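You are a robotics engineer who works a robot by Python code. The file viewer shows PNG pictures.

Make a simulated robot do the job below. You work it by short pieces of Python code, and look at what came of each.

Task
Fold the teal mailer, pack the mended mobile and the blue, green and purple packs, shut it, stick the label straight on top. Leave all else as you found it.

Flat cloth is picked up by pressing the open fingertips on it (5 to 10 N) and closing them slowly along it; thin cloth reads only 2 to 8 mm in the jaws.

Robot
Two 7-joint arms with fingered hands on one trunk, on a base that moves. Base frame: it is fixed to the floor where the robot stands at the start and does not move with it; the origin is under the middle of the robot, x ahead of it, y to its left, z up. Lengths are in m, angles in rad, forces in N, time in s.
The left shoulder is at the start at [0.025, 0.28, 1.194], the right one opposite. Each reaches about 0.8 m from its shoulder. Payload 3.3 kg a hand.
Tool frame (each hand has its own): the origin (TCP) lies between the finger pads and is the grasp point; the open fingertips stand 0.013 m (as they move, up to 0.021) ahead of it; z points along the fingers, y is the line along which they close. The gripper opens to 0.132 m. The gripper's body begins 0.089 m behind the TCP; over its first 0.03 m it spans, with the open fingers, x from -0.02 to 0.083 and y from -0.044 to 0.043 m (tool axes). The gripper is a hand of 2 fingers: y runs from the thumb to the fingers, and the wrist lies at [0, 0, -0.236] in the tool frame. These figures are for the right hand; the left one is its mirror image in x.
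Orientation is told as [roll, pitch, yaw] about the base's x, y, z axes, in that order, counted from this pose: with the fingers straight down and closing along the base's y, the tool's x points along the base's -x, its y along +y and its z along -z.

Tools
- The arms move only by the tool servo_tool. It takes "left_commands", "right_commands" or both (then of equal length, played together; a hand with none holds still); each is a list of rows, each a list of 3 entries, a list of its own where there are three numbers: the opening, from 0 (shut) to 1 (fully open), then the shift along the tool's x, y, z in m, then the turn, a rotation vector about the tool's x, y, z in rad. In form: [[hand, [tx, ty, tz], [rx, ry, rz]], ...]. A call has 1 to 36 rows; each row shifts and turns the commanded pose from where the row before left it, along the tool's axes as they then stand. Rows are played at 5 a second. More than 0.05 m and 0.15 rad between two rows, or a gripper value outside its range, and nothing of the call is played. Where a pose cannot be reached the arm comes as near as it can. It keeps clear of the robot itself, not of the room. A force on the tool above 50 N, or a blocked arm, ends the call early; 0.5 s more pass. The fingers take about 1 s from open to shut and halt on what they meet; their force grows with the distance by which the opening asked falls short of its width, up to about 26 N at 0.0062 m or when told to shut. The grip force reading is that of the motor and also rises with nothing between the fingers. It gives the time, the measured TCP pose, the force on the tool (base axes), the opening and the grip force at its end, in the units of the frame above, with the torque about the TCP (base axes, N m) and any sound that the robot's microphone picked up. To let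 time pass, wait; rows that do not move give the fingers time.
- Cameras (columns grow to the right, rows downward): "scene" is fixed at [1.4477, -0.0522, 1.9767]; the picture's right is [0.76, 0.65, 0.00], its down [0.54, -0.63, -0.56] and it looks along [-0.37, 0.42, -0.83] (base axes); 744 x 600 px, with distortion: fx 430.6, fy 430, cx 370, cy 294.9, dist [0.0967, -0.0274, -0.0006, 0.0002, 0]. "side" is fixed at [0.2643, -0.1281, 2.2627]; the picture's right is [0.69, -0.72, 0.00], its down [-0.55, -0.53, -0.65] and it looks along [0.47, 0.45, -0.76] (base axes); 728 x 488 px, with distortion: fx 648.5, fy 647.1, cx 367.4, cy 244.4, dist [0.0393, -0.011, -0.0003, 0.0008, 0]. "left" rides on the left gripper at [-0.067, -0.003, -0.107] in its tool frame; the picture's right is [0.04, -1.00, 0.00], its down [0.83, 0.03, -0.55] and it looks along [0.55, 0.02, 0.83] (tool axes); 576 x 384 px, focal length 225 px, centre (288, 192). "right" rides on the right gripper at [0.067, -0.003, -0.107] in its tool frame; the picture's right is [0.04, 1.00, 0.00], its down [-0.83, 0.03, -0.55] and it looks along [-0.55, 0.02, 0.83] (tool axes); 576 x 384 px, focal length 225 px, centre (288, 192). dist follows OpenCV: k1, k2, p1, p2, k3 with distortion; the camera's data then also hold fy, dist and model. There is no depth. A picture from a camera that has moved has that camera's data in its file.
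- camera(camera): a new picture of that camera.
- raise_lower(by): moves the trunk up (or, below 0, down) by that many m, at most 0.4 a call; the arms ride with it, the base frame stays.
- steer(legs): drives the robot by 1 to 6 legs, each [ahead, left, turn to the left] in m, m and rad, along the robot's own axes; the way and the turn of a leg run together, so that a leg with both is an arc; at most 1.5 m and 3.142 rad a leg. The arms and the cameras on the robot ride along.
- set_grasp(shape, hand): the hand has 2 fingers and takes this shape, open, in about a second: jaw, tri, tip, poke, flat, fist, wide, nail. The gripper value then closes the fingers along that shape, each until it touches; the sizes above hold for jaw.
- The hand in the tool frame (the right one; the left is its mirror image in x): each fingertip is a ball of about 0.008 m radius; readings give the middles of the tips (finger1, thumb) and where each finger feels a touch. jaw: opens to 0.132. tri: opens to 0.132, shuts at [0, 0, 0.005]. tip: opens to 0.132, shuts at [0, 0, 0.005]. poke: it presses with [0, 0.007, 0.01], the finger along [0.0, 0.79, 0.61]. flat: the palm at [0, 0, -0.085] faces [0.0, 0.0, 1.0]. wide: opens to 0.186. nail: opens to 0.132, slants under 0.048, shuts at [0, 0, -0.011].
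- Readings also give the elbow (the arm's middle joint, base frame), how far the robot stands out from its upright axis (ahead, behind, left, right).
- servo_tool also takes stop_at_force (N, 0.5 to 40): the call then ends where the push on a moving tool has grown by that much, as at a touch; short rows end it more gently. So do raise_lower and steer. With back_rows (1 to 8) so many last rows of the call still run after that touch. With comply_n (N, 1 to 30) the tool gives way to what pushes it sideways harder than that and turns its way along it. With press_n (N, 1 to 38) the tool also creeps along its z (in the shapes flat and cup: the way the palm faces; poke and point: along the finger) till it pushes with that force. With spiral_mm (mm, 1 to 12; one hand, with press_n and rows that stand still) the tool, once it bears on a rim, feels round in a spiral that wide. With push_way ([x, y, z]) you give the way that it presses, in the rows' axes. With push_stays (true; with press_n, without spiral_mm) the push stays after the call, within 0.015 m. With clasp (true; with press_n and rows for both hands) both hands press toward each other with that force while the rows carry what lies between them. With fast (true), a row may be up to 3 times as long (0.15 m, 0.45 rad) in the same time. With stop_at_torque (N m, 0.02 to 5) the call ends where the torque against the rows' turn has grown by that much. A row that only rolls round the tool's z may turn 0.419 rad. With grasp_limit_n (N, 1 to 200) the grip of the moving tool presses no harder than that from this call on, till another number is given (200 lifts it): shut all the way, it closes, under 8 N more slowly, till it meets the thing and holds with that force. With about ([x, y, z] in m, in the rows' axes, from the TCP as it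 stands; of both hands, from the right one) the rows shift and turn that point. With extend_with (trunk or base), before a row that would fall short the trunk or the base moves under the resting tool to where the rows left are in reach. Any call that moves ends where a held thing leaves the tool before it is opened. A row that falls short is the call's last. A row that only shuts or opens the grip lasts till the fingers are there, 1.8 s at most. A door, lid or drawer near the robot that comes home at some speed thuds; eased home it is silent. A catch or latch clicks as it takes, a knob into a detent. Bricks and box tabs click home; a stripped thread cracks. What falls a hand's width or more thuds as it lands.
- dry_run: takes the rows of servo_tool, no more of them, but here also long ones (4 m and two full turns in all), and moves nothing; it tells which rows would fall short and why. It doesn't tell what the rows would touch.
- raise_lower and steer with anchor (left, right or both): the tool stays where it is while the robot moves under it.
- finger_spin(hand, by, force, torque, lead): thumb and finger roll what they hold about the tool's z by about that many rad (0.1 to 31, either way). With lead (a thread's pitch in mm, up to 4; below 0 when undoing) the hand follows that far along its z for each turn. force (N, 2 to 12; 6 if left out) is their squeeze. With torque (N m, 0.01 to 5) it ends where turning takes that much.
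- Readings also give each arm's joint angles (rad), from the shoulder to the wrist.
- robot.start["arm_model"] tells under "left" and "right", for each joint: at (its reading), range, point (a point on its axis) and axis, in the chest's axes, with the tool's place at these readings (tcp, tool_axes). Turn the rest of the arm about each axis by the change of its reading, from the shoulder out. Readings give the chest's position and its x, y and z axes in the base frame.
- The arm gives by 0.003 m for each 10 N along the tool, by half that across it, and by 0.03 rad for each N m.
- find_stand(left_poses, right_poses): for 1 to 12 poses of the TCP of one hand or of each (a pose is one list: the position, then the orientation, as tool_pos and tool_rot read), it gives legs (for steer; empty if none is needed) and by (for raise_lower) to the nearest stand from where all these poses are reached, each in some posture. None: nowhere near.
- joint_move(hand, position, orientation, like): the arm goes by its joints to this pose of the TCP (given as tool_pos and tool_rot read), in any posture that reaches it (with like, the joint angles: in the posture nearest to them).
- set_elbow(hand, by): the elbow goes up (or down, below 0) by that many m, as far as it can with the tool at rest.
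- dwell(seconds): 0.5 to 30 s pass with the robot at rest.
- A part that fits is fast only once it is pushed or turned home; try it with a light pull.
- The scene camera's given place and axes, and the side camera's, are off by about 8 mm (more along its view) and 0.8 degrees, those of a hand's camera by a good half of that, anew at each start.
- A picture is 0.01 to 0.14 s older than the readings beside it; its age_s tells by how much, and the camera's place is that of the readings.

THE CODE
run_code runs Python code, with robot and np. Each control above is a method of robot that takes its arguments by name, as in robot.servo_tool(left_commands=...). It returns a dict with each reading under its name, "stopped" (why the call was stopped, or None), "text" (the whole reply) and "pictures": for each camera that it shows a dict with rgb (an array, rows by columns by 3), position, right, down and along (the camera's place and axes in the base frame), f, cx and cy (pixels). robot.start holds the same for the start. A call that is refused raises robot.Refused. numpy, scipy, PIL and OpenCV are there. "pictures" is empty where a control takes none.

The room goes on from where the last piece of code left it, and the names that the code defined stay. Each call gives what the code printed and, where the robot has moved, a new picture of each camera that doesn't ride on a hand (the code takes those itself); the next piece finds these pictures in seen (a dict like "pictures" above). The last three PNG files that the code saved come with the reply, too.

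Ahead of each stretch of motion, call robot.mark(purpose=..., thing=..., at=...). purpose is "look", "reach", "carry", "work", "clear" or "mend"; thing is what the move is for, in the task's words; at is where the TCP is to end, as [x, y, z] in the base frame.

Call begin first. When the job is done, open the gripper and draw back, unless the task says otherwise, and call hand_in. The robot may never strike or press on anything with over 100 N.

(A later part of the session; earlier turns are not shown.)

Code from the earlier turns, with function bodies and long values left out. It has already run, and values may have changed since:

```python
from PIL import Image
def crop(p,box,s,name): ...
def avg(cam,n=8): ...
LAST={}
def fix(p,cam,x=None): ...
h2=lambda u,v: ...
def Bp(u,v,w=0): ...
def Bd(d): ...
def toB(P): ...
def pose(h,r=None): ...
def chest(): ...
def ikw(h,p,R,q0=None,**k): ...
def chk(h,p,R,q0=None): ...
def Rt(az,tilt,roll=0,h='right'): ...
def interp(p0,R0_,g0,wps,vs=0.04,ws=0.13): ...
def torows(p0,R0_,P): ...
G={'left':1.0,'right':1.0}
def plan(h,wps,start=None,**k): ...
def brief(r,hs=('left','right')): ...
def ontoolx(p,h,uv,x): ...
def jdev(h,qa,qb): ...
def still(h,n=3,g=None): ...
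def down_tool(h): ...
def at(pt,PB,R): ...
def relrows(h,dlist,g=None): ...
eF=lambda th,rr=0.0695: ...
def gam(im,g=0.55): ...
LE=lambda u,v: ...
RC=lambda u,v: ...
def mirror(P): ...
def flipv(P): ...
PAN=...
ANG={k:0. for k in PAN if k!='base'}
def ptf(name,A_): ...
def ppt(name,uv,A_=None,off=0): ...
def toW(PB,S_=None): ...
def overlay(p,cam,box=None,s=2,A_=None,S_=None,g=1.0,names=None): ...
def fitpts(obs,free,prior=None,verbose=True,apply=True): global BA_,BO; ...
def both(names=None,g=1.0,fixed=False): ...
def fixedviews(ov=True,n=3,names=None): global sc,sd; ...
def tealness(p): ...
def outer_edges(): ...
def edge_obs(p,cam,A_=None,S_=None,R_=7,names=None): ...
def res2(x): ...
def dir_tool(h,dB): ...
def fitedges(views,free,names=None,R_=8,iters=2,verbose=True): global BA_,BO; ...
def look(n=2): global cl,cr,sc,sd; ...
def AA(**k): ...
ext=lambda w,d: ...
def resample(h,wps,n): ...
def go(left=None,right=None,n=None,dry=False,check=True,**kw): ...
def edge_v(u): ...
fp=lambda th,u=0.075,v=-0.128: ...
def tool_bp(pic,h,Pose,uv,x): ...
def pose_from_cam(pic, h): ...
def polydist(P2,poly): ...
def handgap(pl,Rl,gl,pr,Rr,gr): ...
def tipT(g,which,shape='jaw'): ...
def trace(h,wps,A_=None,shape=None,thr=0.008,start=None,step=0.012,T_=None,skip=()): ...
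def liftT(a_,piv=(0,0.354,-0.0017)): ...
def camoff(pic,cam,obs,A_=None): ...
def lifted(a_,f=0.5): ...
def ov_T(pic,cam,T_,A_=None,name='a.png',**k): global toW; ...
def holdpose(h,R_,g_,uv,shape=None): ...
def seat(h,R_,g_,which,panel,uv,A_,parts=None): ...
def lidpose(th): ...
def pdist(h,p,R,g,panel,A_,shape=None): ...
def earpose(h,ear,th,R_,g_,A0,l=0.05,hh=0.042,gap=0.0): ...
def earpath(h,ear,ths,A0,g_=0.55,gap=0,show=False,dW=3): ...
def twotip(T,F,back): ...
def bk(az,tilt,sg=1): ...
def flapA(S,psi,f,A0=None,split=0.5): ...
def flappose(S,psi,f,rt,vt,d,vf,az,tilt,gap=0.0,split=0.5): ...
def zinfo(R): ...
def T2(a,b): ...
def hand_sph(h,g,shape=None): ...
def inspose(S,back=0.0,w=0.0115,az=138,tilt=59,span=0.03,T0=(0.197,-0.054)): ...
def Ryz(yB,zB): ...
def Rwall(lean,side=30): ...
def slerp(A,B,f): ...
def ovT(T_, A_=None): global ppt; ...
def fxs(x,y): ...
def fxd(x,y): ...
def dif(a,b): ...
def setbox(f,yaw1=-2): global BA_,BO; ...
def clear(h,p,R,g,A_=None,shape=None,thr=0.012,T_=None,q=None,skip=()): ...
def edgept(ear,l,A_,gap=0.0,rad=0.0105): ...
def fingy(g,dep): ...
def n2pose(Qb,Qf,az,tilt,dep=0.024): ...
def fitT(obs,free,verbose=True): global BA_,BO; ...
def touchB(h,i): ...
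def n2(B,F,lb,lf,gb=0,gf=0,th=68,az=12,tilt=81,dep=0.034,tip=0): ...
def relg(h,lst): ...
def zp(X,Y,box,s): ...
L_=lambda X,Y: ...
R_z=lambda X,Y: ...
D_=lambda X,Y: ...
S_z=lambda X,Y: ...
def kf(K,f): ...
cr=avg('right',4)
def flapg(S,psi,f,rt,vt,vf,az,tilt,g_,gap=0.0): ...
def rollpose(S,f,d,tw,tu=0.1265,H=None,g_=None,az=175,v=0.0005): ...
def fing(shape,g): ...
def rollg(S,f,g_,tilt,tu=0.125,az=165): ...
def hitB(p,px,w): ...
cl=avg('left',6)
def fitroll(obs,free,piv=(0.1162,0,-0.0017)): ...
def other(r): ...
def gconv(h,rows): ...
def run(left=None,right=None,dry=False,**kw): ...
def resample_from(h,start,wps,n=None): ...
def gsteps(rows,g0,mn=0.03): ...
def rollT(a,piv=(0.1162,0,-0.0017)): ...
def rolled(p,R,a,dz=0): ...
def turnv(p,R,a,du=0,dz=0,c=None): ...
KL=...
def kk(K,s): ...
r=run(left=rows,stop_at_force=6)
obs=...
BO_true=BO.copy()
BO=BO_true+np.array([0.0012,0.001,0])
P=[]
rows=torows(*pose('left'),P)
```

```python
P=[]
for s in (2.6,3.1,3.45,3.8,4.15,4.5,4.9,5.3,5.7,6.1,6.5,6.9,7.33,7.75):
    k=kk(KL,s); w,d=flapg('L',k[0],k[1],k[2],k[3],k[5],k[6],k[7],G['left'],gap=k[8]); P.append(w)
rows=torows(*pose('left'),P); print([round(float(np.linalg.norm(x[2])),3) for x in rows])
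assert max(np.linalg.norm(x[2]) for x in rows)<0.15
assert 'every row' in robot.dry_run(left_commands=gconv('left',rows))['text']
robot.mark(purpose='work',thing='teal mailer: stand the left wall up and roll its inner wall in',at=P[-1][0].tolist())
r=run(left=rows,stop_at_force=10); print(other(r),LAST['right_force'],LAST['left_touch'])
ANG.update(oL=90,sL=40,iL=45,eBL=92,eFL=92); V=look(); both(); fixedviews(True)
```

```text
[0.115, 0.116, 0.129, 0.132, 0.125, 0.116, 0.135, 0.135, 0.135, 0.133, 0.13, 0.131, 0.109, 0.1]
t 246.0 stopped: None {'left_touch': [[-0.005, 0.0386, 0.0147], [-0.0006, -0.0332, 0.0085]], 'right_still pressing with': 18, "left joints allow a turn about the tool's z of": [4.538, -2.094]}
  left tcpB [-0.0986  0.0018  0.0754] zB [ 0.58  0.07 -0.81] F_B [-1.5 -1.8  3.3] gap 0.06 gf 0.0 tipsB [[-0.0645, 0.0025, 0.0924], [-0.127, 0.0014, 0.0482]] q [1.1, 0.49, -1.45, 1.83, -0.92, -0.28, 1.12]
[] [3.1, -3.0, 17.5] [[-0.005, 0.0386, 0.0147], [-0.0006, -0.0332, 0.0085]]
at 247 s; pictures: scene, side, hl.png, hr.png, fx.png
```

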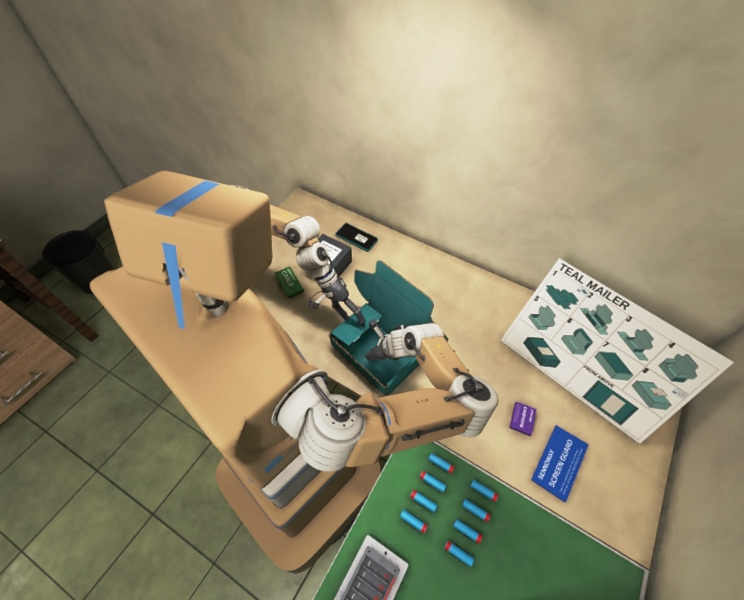

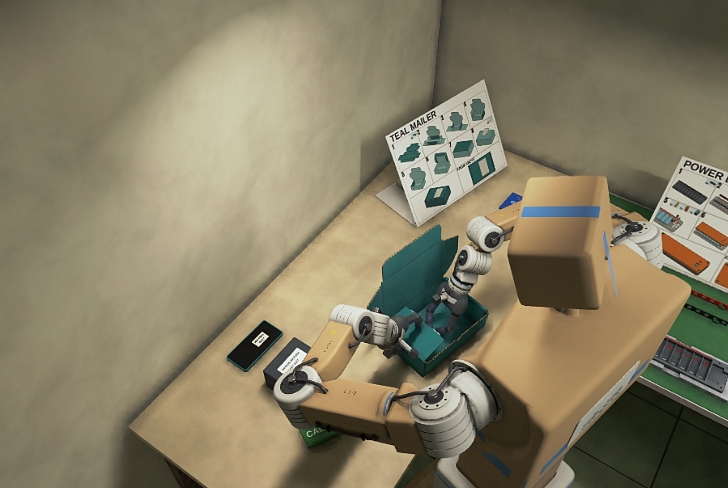

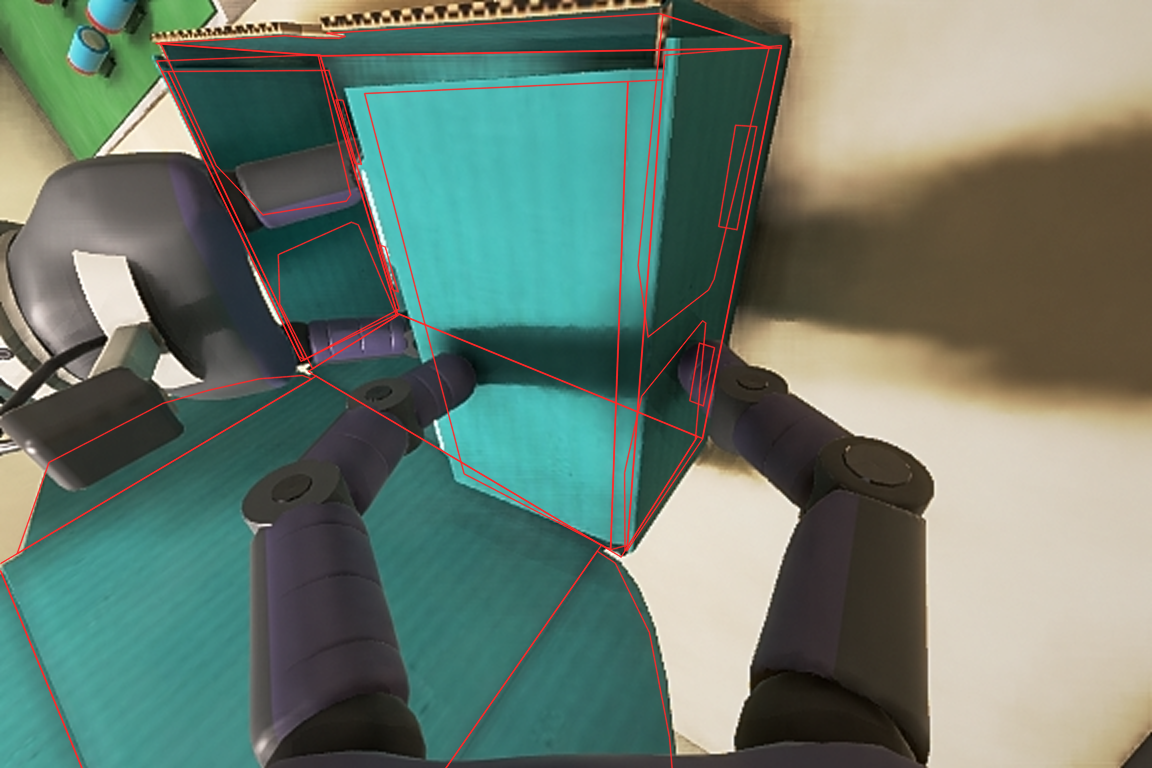

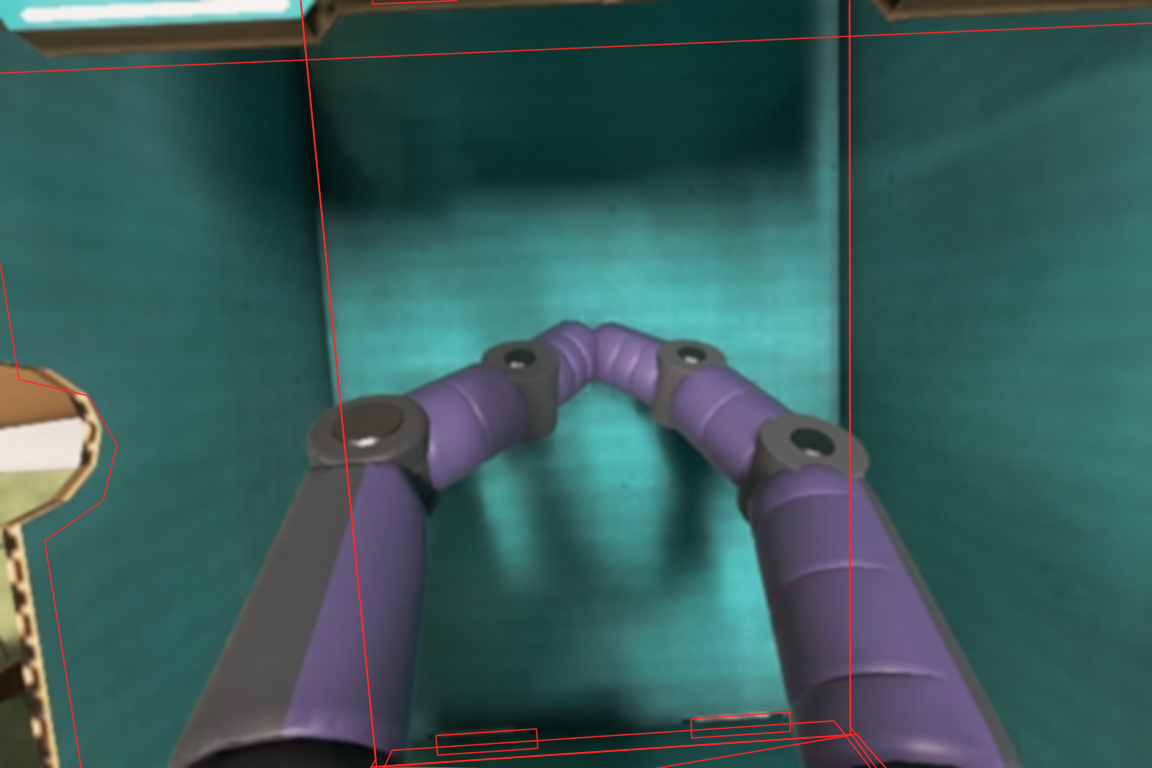

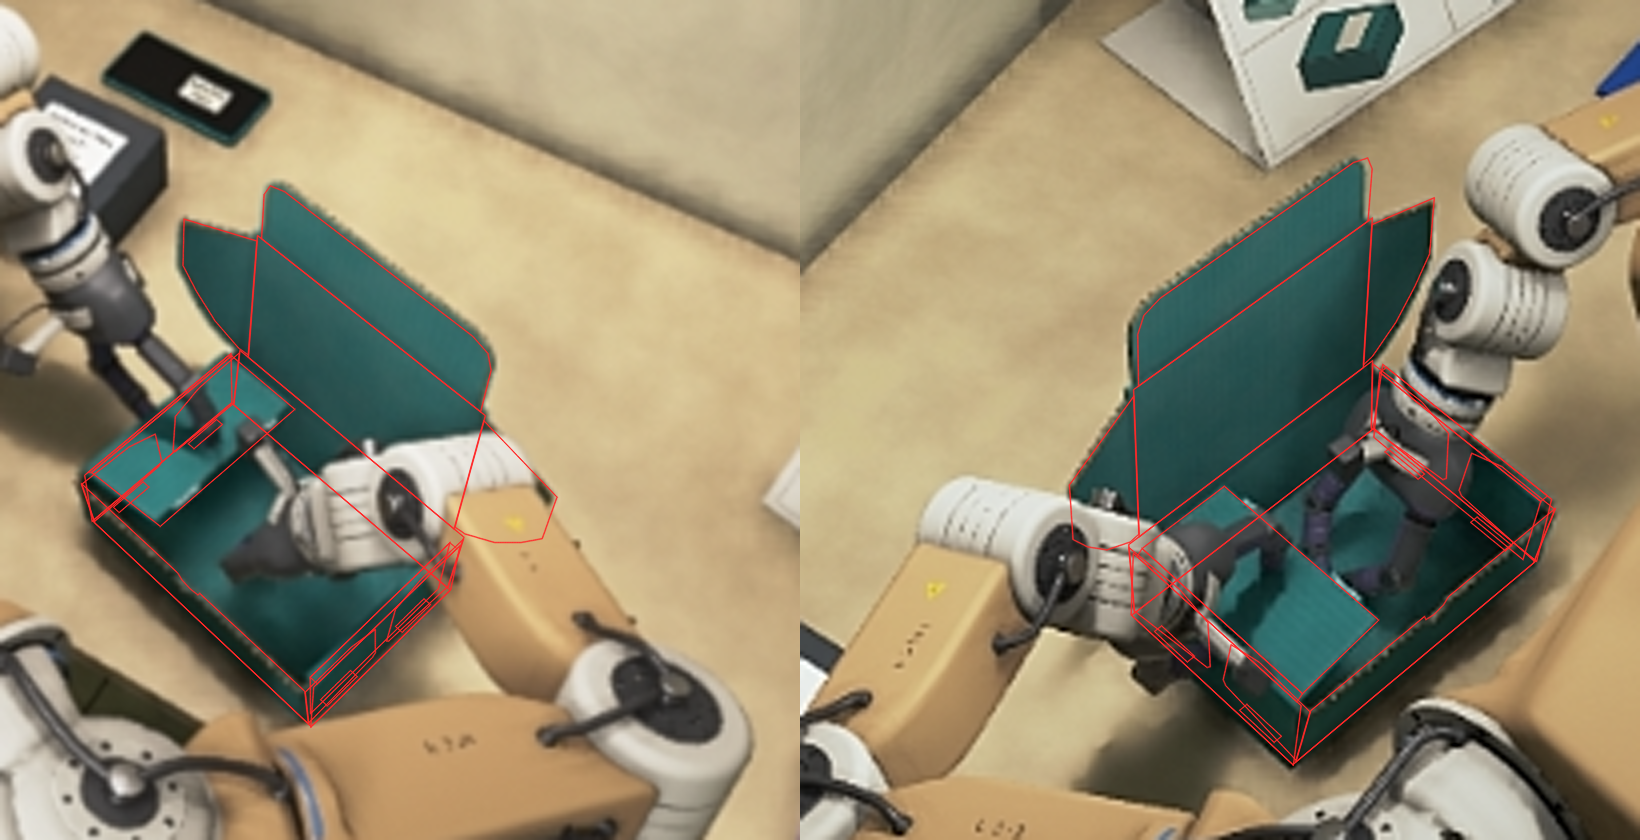

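```python
P=[]
for f,g_,tl,az in ((92,.448,31,173),(103,.415,25,172),(114,.38,20,170),(125,.348,17,168),(136,.313,15,165),(146,.272,13,162),(155,.228,11,160)):
    if f==92: g_=G['left']
    w,d=rollg('L',f,g_,tl,tu=0.1262,az=az); P.append(w); print(f,toB(w[0]).round(4),zinfo(w[1]),g_,round(d,4),clear('left',*w,flapA('L',90,f),thr=0.015,skip=('oL','iL','sL','eBL','eFL')),handgap(*w,*pose('right'),0.0))
rows=torows(*pose('left'),P); print([round(float(np.linalg.norm(x[2])),3) for x in rows])
assert 'every row' in robot.dry_run(left_commands=gconv('left',rows))['text']
robot.mark(purpose='work',thing='teal mailer: roll the left inner wall in',at=P[-1][0].tolist())
r=run(left=rows+still('left',1,P[-1][2]),stop_at_force=14); print(other(r),LAST['right_force'],LAST['left_touch'])
ANG.update(oL=90,sL=75,iL=82); V=look(); both(); fixedviews(True)
```

```text
92 [-0.0962  0.0003  0.0683] az 4 tilt 31 0.4476794867305915 0.0487 {} ('f2', 'cam', 34)
103 [-0.0958  0.0003  0.0635] az 6 tilt 25 0.415 0.0477 {} ('f2', 'cam', 29)
114 [-0.0964  0.0002  0.0583] az 9 tilt 20 0.38 0.0466 {} ('f2', 'cam', 28)
125 [-0.0976  0.0001  0.052 ] az 13 tilt 17 0.348 0.0462 {} ('f2', 'cam', 32)
136 [-0.0993  0.0001  0.0452] az 19 tilt 15 0.313 0.0466 {} ('f2', 'cam', 37)
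146 [-0.1015 -0.      0.0398] az 25 tilt 14 0.272 0.0472 {} ('f2', 'cam', 41)
155 [-0.104  -0.0001  0.0356] az 31 tilt 12 0.228 0.0477 {} ('f2', 'cam', 44)
[0.089, 0.105, 0.088, 0.054, 0.039, 0.039, 0.037]
t 248.9 stopped: None {'left_touch': [[0.0003, 0.0119, 0.0047], [-0.0006, -0.0174, 0.0035]], 'right_still pressing with': 18, "left joints allow a turn about the tool's z of": [4.887, -1.571]}
  left tcpB [-0.1039  0.0009  0.0349] zB [ 0.18  0.12 -0.98] F_B [-3.9  0.   2.8] gap 0.0322 gf 10.1 tipsB [[-0.0844, 0.0017, 0.0352], [-0.1261, 0.0007, 0.0281]] q [1.26, 0.1, -1.65, 1.61, -1.26, -0.43, 1.44]
[] [2.5, -2.4, 17.1] [[0.0003, 0.0119, 0.0047], [-0.0006, -0.0174, 0.0035]]
at 250 s; pictures: scene, side, hl.png, hr.png, fx.png
```

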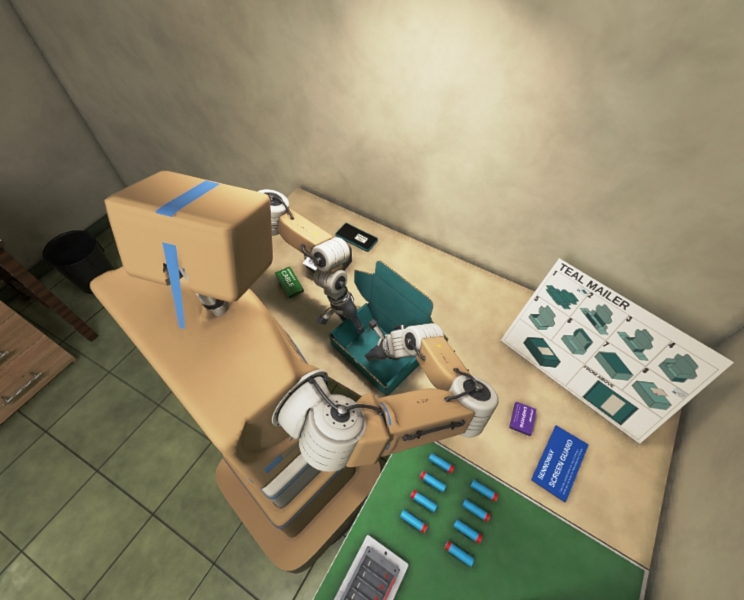

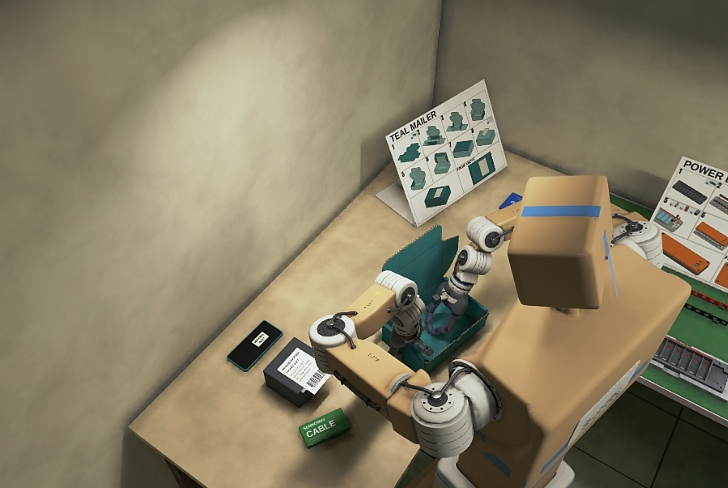

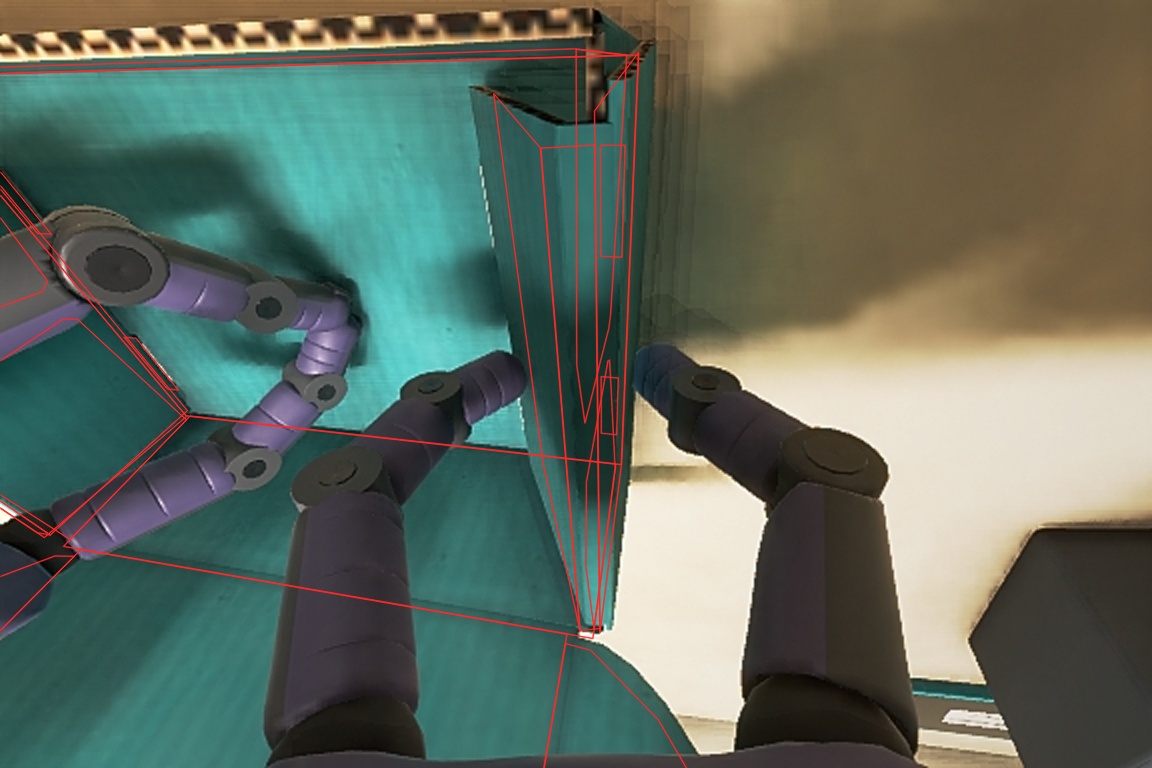

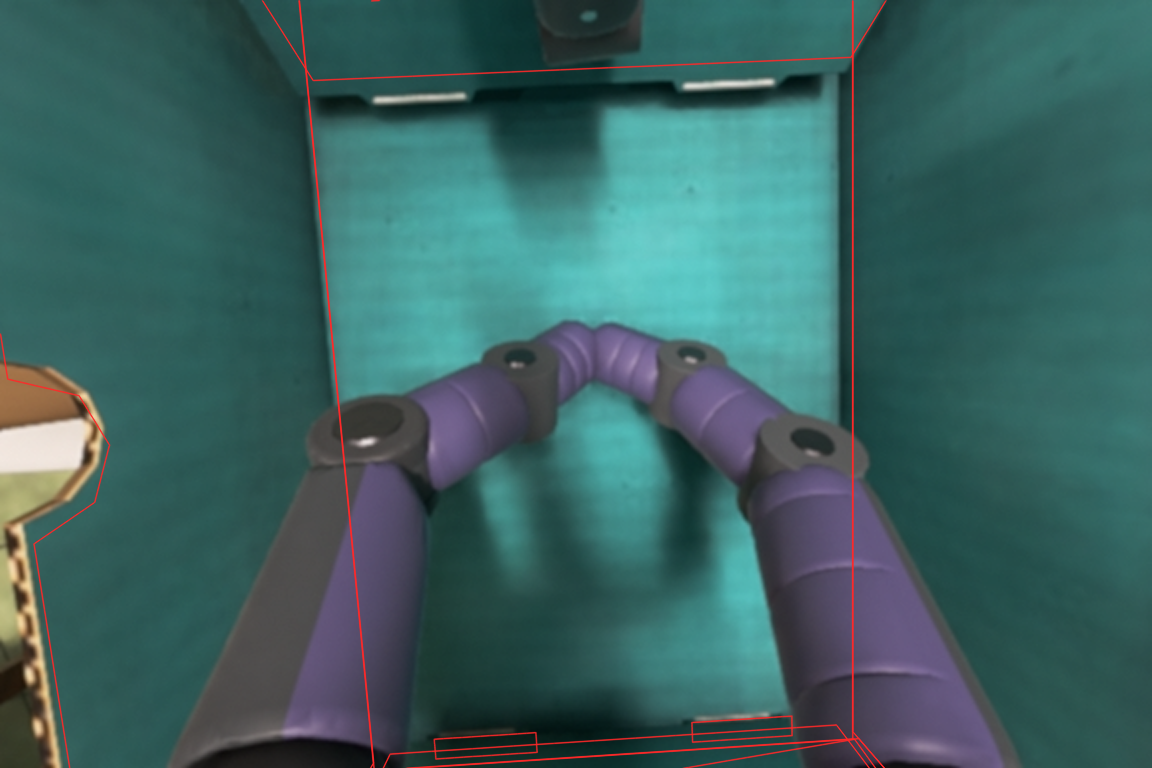

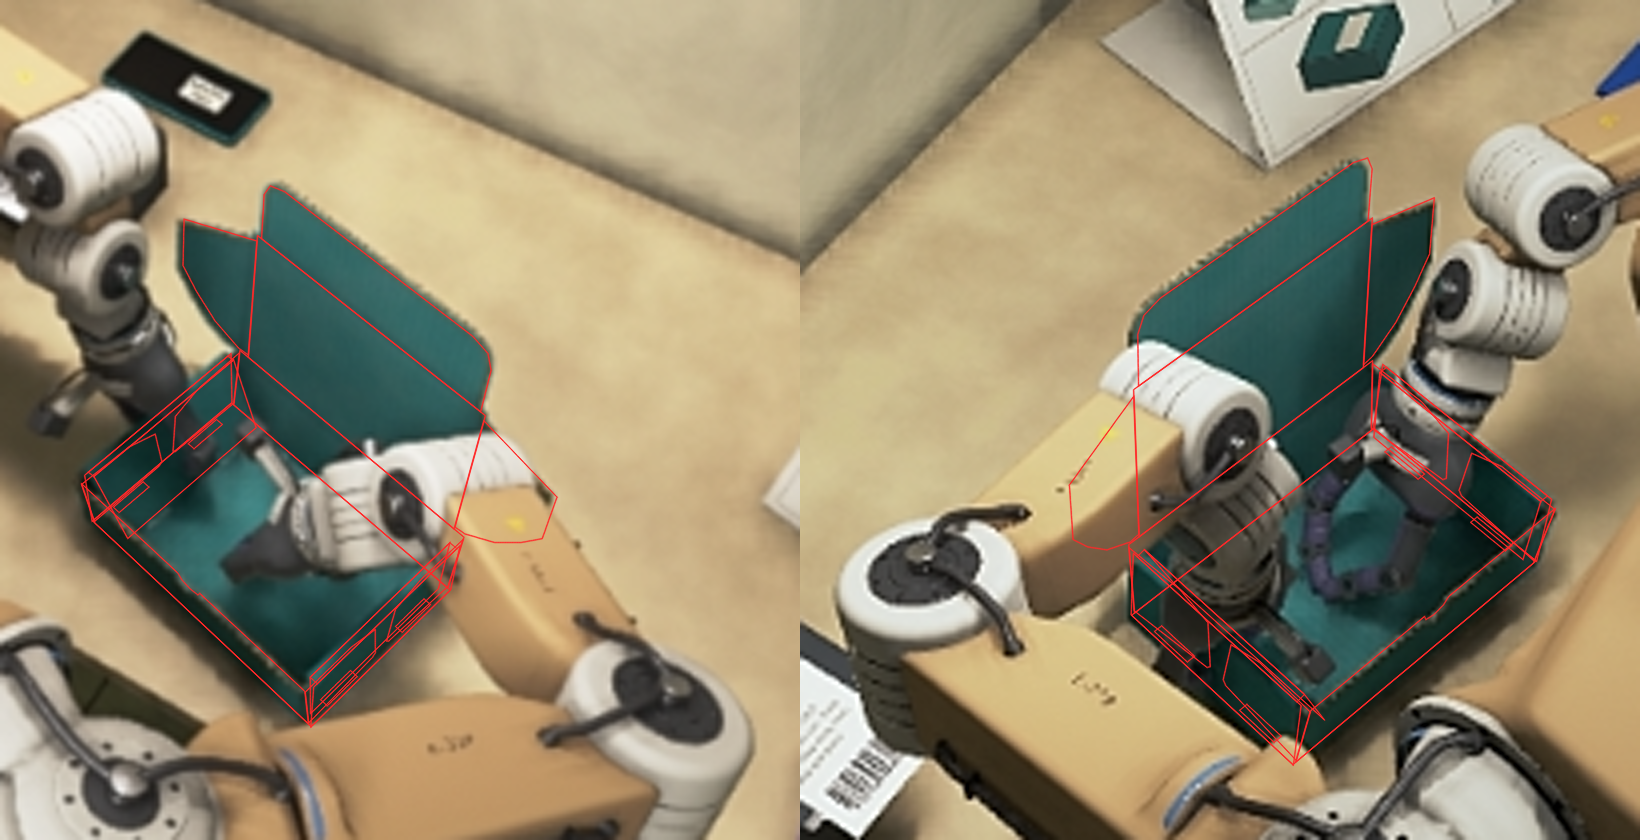

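```python
p0,R0_=pose('left'); pB=toB(p0)
Rend=twotip((-0.1235,0.001,0.026),(-0.098,0.001,0.0275),bk(160,20,-1))[1]
P=[(Bp(*(pB+[-0.003,0,-0.0015])),slerp(R0_,Rend,0.3),0.17),(Bp(*(pB+[-0.006,0,-0.003])),slerp(R0_,Rend,0.65),0.11),(Bp(*(pB+[-0.0085,0,-0.0045])),Rend,0.02)]
print(zinfo(Rend),clear('left',*P[-1],flapA('L',90,178),thr=0.015,skip=('oL','iL','sL','eBL','eFL')))
robot.mark(purpose='work',thing='teal mailer: press the left inner wall out against the ears',at=P[-1][0].tolist())
rows=torows(p0,R0_,P); assert 'every row' in robot.dry_run(left_commands=gconv('left',rows))['text']
r=run(left=rows+still('left',3,0.02)); print(other(r),[touchB('left',i).round(4) for i in(0,1)])
ANG.update(oL=90,sL=72,iL=108); V=look(); both(); fixedviews(False)
```

```text
az 64 tilt 7 {}
t 251.6 stopped: None {'left_mean force': [-3.95, 2.53, 3.39], 'left_touch': [[0.0001, 0.0022, 0.0001], [0.0001, -0.0076, 0.0021]], 'right_mean force': [1.77, -1.37, 17.26], 'right_still pressing with': 18, "left joints allow a turn about the tool's z of": [3.84, -1.571]}
  left tcpB [-0.1117  0.0008  0.0293] zB [ 0.06  0.13 -0.99] F_B [-4.5  1.6  4.3] gap 0.0179 gf 26.3 tipsB [[-0.1046, 0.0008, 0.0295], [-0.1244, 0.0011, 0.0265]] q [1.34, -0.02, -1.78, 1.53, -1.29, -0.36, 1.54]
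[] [array([-0.1095,  0.0009,  0.0293]), array([-0.1191,  0.0011,  0.0268])]
at 252 s; pictures: scene, side, hl.png, hr.png, fx.png
```

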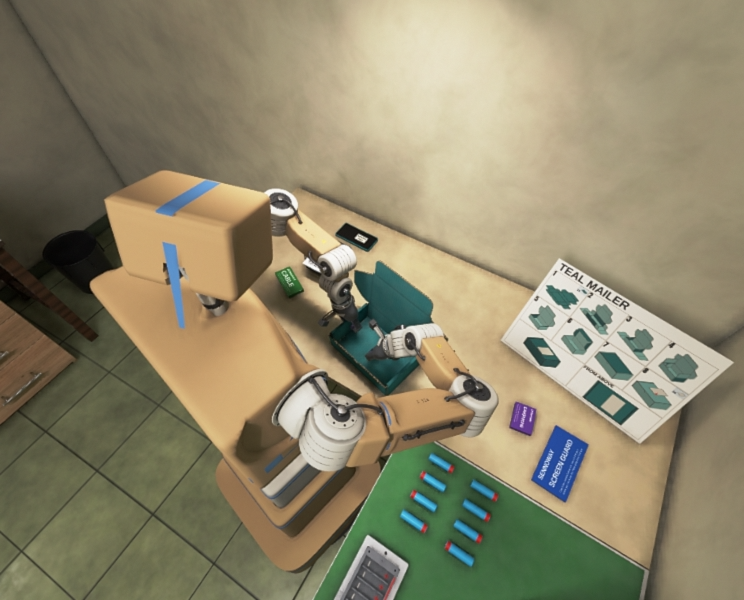

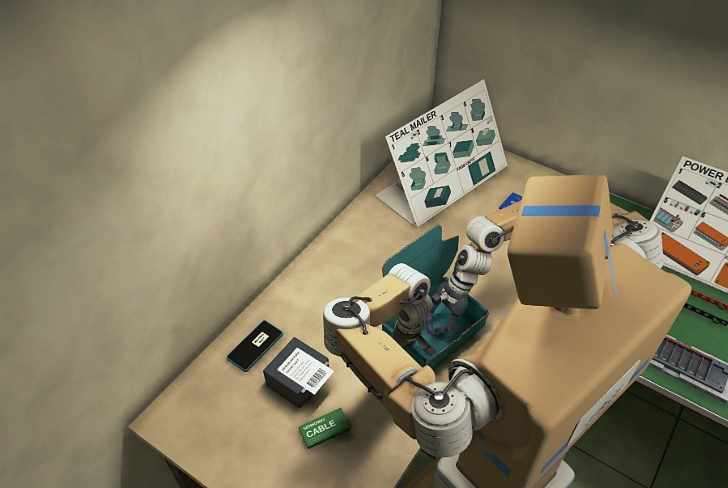

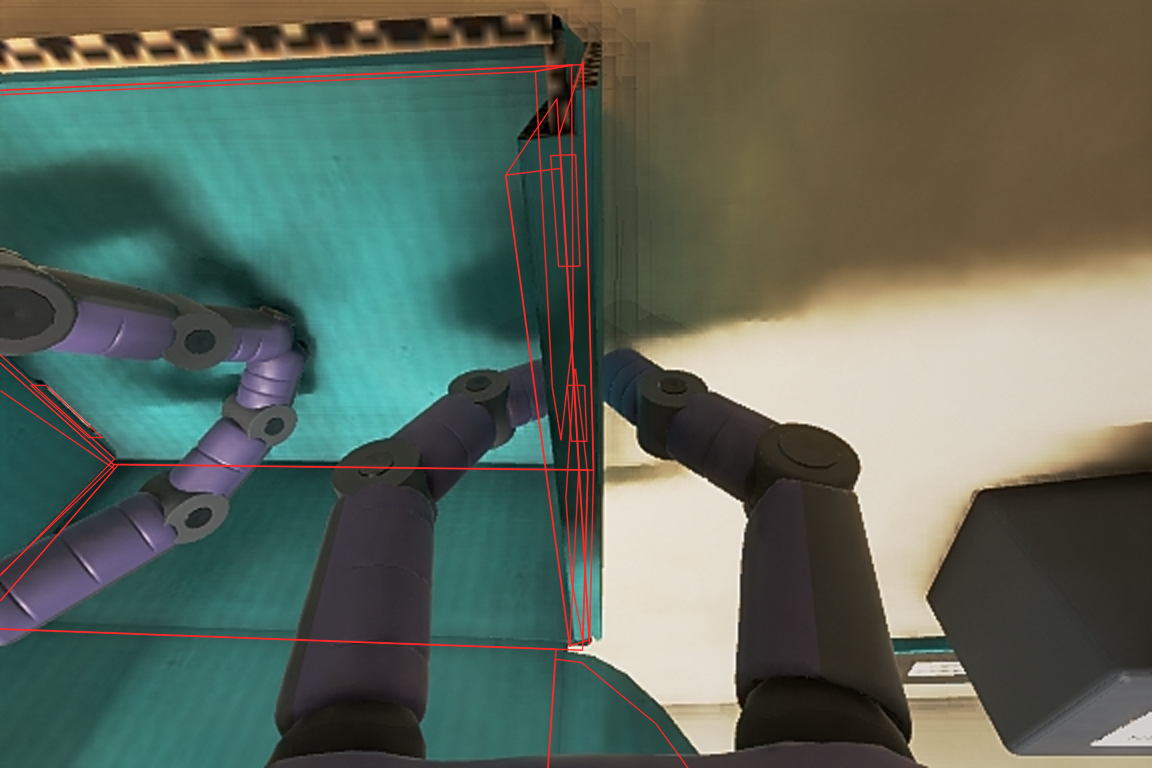

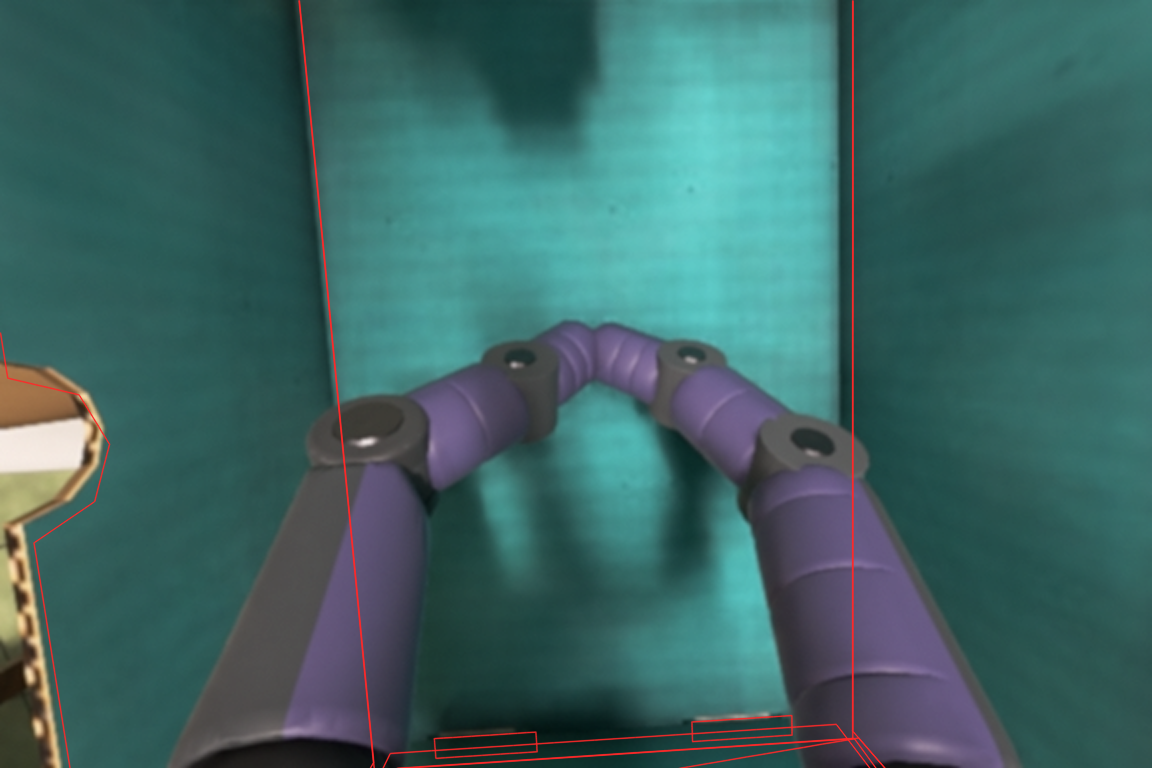

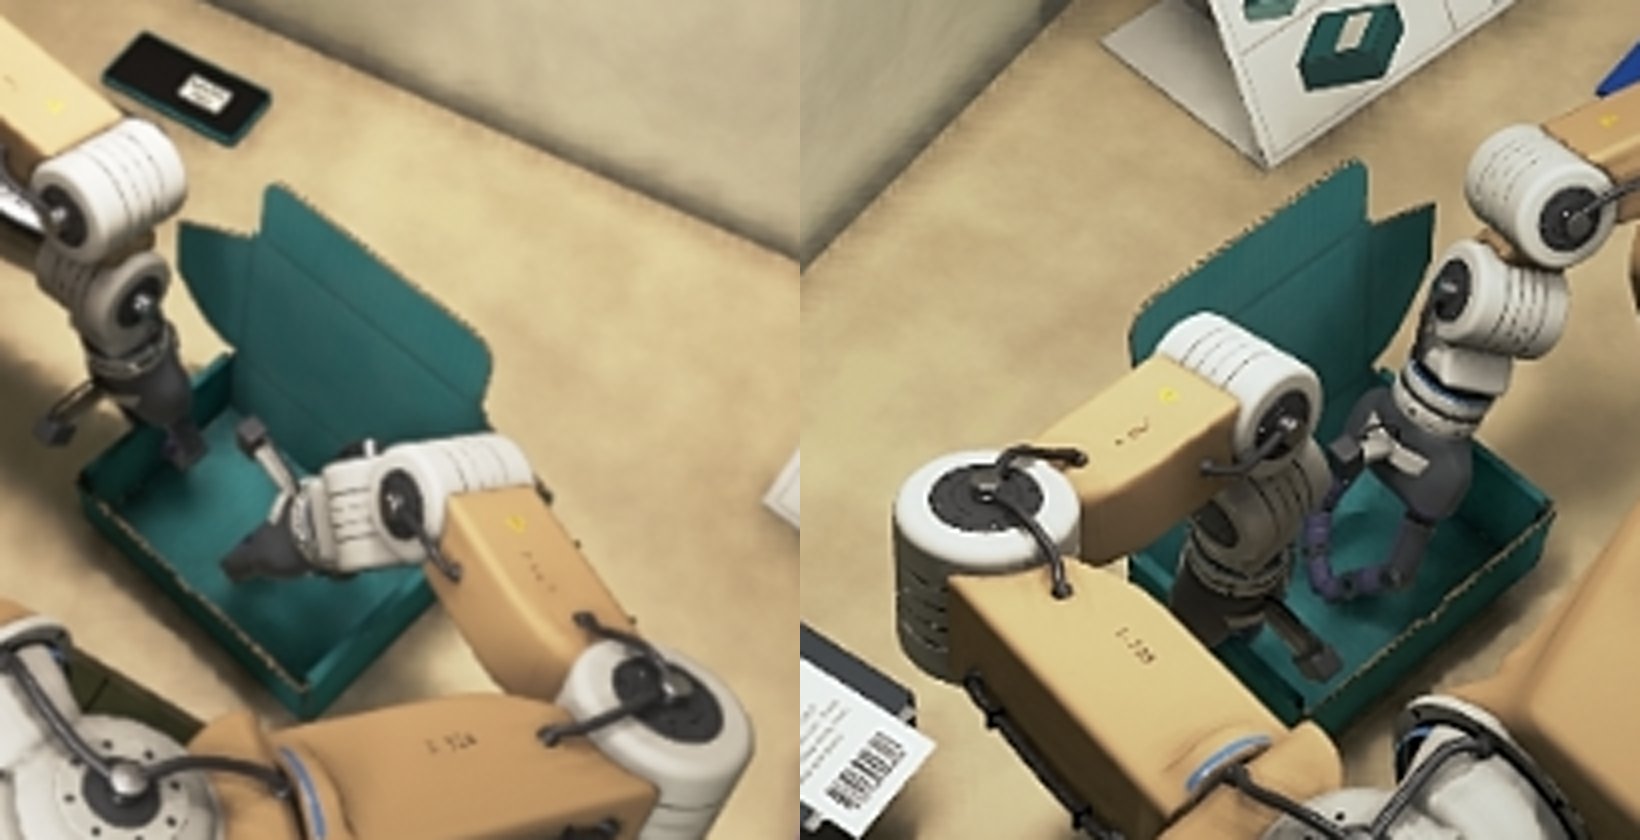

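```python
pr,Rr=pose('right'); Rp_=Rt(180,70,90); gP=0.56
W=[(Bp(-0.002,-0.002,0.048),Rt(175,32,90),0.0),(Bp(-0.005,-0.004,0.085),Rt(177,48,90),0.3),(Bp(-0.035,-0.003,0.102),Rt(179,64,90),gP),(Bp(-0.088,-0.001,0.098),Rp_,gP)]
trace('right',W,thr=0.014)
pl,Rl_=pose('left')
print([handgap(pl,Rl_,0.02,*w) for w in interp(pr,Rr,0.0,W+[(Bp(-0.101,0,0.083),Rp_,gP)],vs=0.025,ws=0.2)])
robot.mark(purpose='reach',thing='teal mailer: top of the left side wall',at=W[-1][0].tolist())
rows=relrows('right',[(0,0,0.010)])+resample_from('right',(pr+[0,0,0.005],Rr,0.0),W); rows=gsteps(rows,0.0); print(len(rows),[round(x[0],2) for x in rows])
d_=robot.dry_run(right_commands=rows)['text']; print(d_); assert 'every row' in d_
r=run(right=rows); print(LAST['left_force'],r.get('left_touch'))
V=look(3); both()
```

```text
right n 16 margin 0.33 err 0.0 {'ftip-base': (13, 0), 'ttip-base': (13, 0)}
[('palm', 'cam', 47), ('f2', 'ttip', 56), ('f2', 'ttip', 50), ('f2', 'ttip', 52), ('f2', 'ttip', 43), ('f2', 'ttip', 37), ('f2', 'ttip', 26), ('f2', 'ttip', 19), ('cam', 'ttip', 17), ('f2', 't1', 20)]
9 [0.0, 0.0, 0.11, 0.24, 0.36, 0.47, 0.56, 0.56, 0.56]
every row is in reach
right fingertips at the last pose, as now bent (base frame): [[0.986, 0.416, 0.915], [0.987, 0.406, 0.915]]
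t 254.5 stopped: None {'left_touch': [[0.0004, 0.0035, 0.0008], [0.0003, -0.0076, 0.0017]], "right joints allow a turn about the tool's z of": [1.222, -5.76]}
  right tcpB [-0.0895 -0.0018  0.0948] zB [-0.94  0.   -0.35] F_B [-0.3 -0.3  0. ] gap 0.0727 gf 0.0 tipsB [[-0.0947, 0.0425, 0.0934], [-0.094, -0.0461, 0.0931]] q [0.89, 0.59, -1.54, 1.62, -0.32, 0.3, 2.33]
[-1.1, 0.6, 4.2] [[0.0004, 0.0035, 0.0008], [0.0003, -0.0076, 0.0017]]
at 255 s; pictures: scene, side, hl.png, hr.png
```

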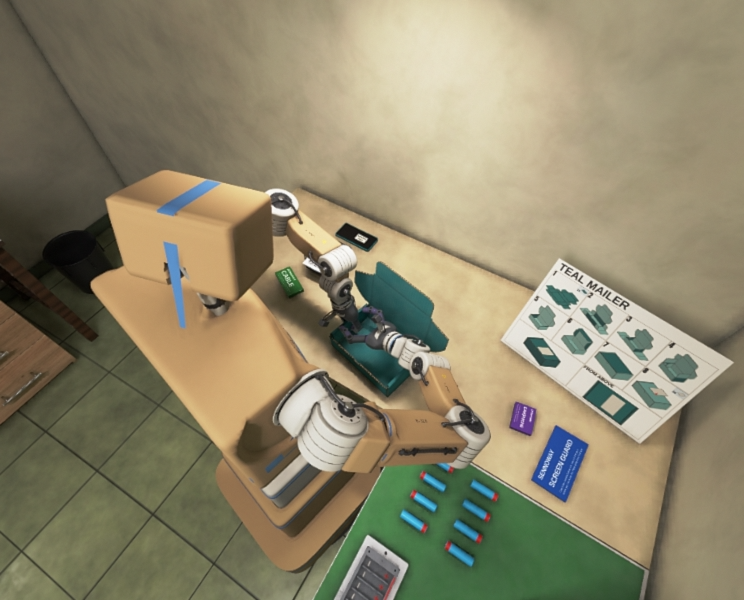

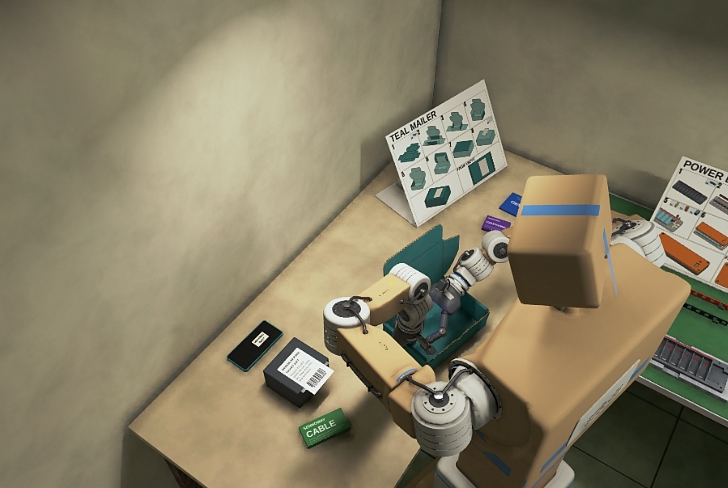

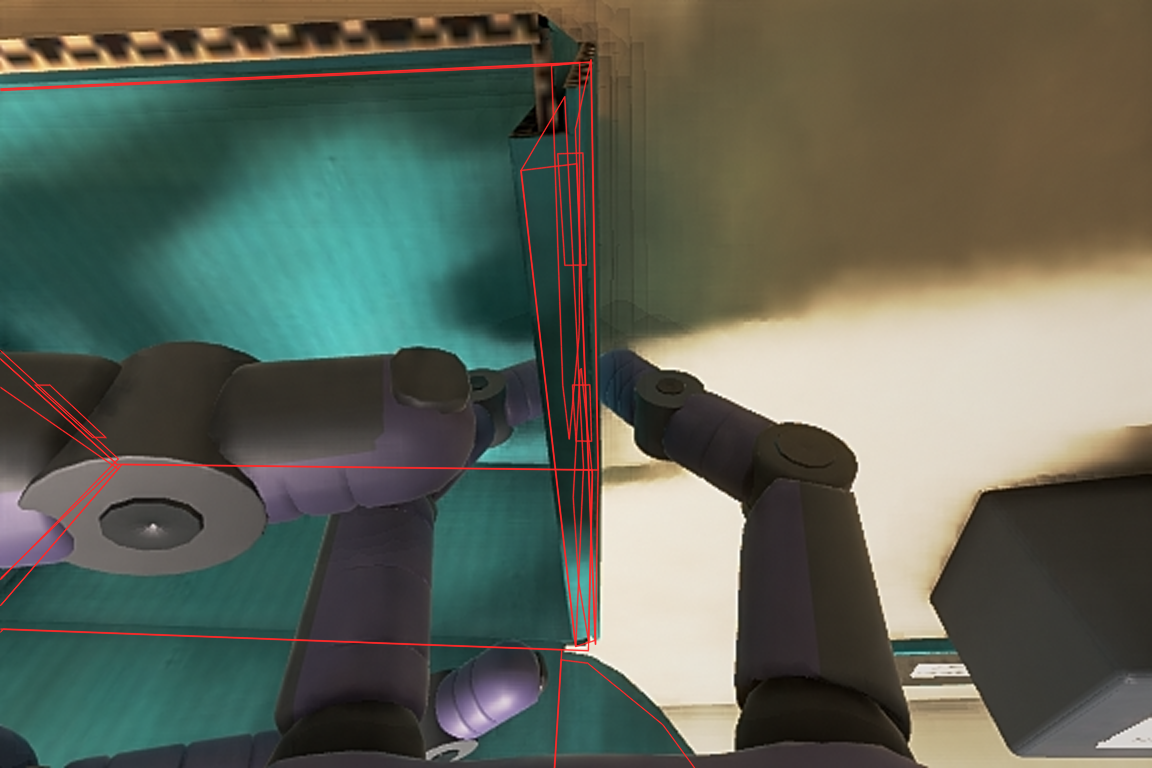

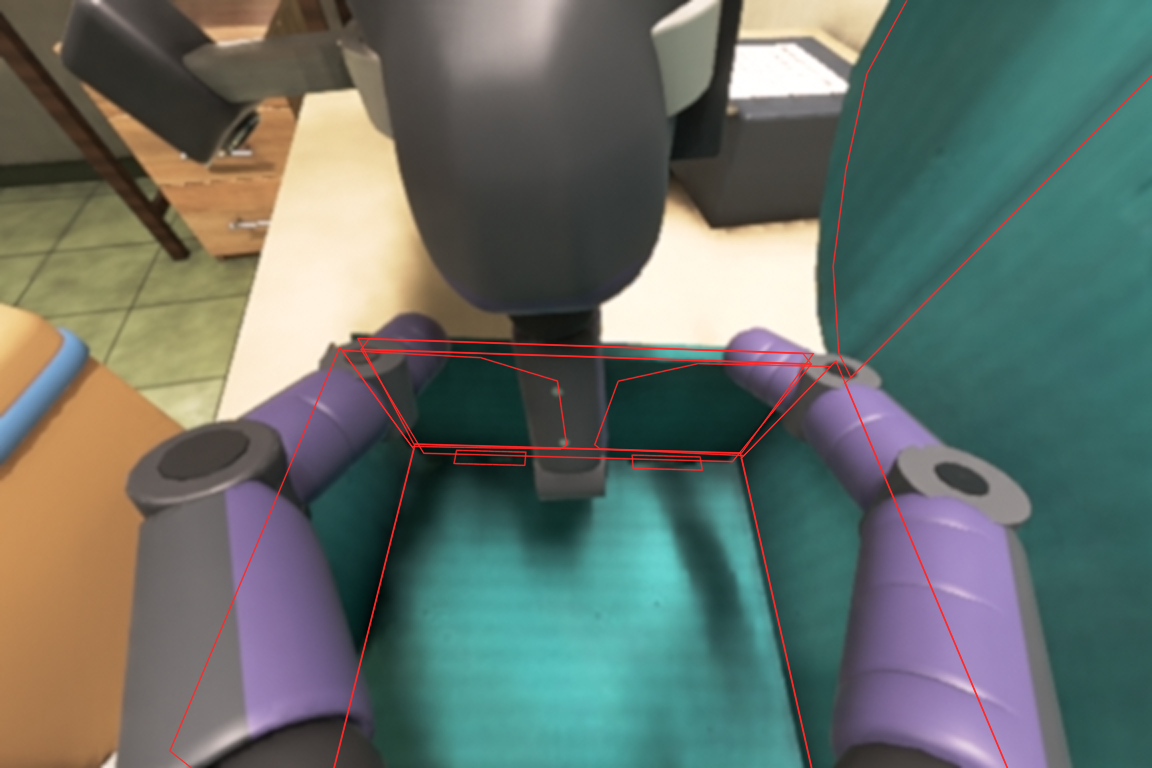

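```python
crf=fix(cr,'right'); clf=fix(cl,'left')
print('left cam: inner edge', hitB(clf,h2(538,370),0.075).round(4),hitB(clf,h2(566,620),0.075).round(4),'outer',hitB(clf,h2(583,370),0.0725).round(4),hitB(clf,h2(598,620),0.0725).round(4))
for w in (0.090,0.093): print('tip end',w,hitB(clf,h2(476,430),w).round(4),hitB(clf,h2(545,685),w).round(4))
print('right cam: spine',hitB(crf,h2(660,346),0.0745).round(4),hitB(crf,h2(660,357),0.075).round(4))
cr=avg('right',6); a=np.array(crop(cr,(200,150,390,250),6,'a.png')); Image.fromarray(gam(a,0.55)).save('a.png')
```

```text
left cam: inner edge [[-0.1078 -0.0437  0.075 ]] [[-0.1069  0.0461  0.075 ]] outer [[-0.1144 -0.0417  0.0725]] [[-0.1157  0.0517  0.0725]]
tip end 0.09 [[-0.1023 -0.0466  0.09  ]] [[-0.1023  0.0491  0.09  ]]
tip end 0.093 [[-0.1036 -0.0498  0.093 ]] [[-0.1035  0.0381  0.093 ]]
right cam: spine [[-0.1123  0.0227  0.0745]] [[-0.1074  0.0222  0.075 ]]
at 255 s; pictures: a.png
```

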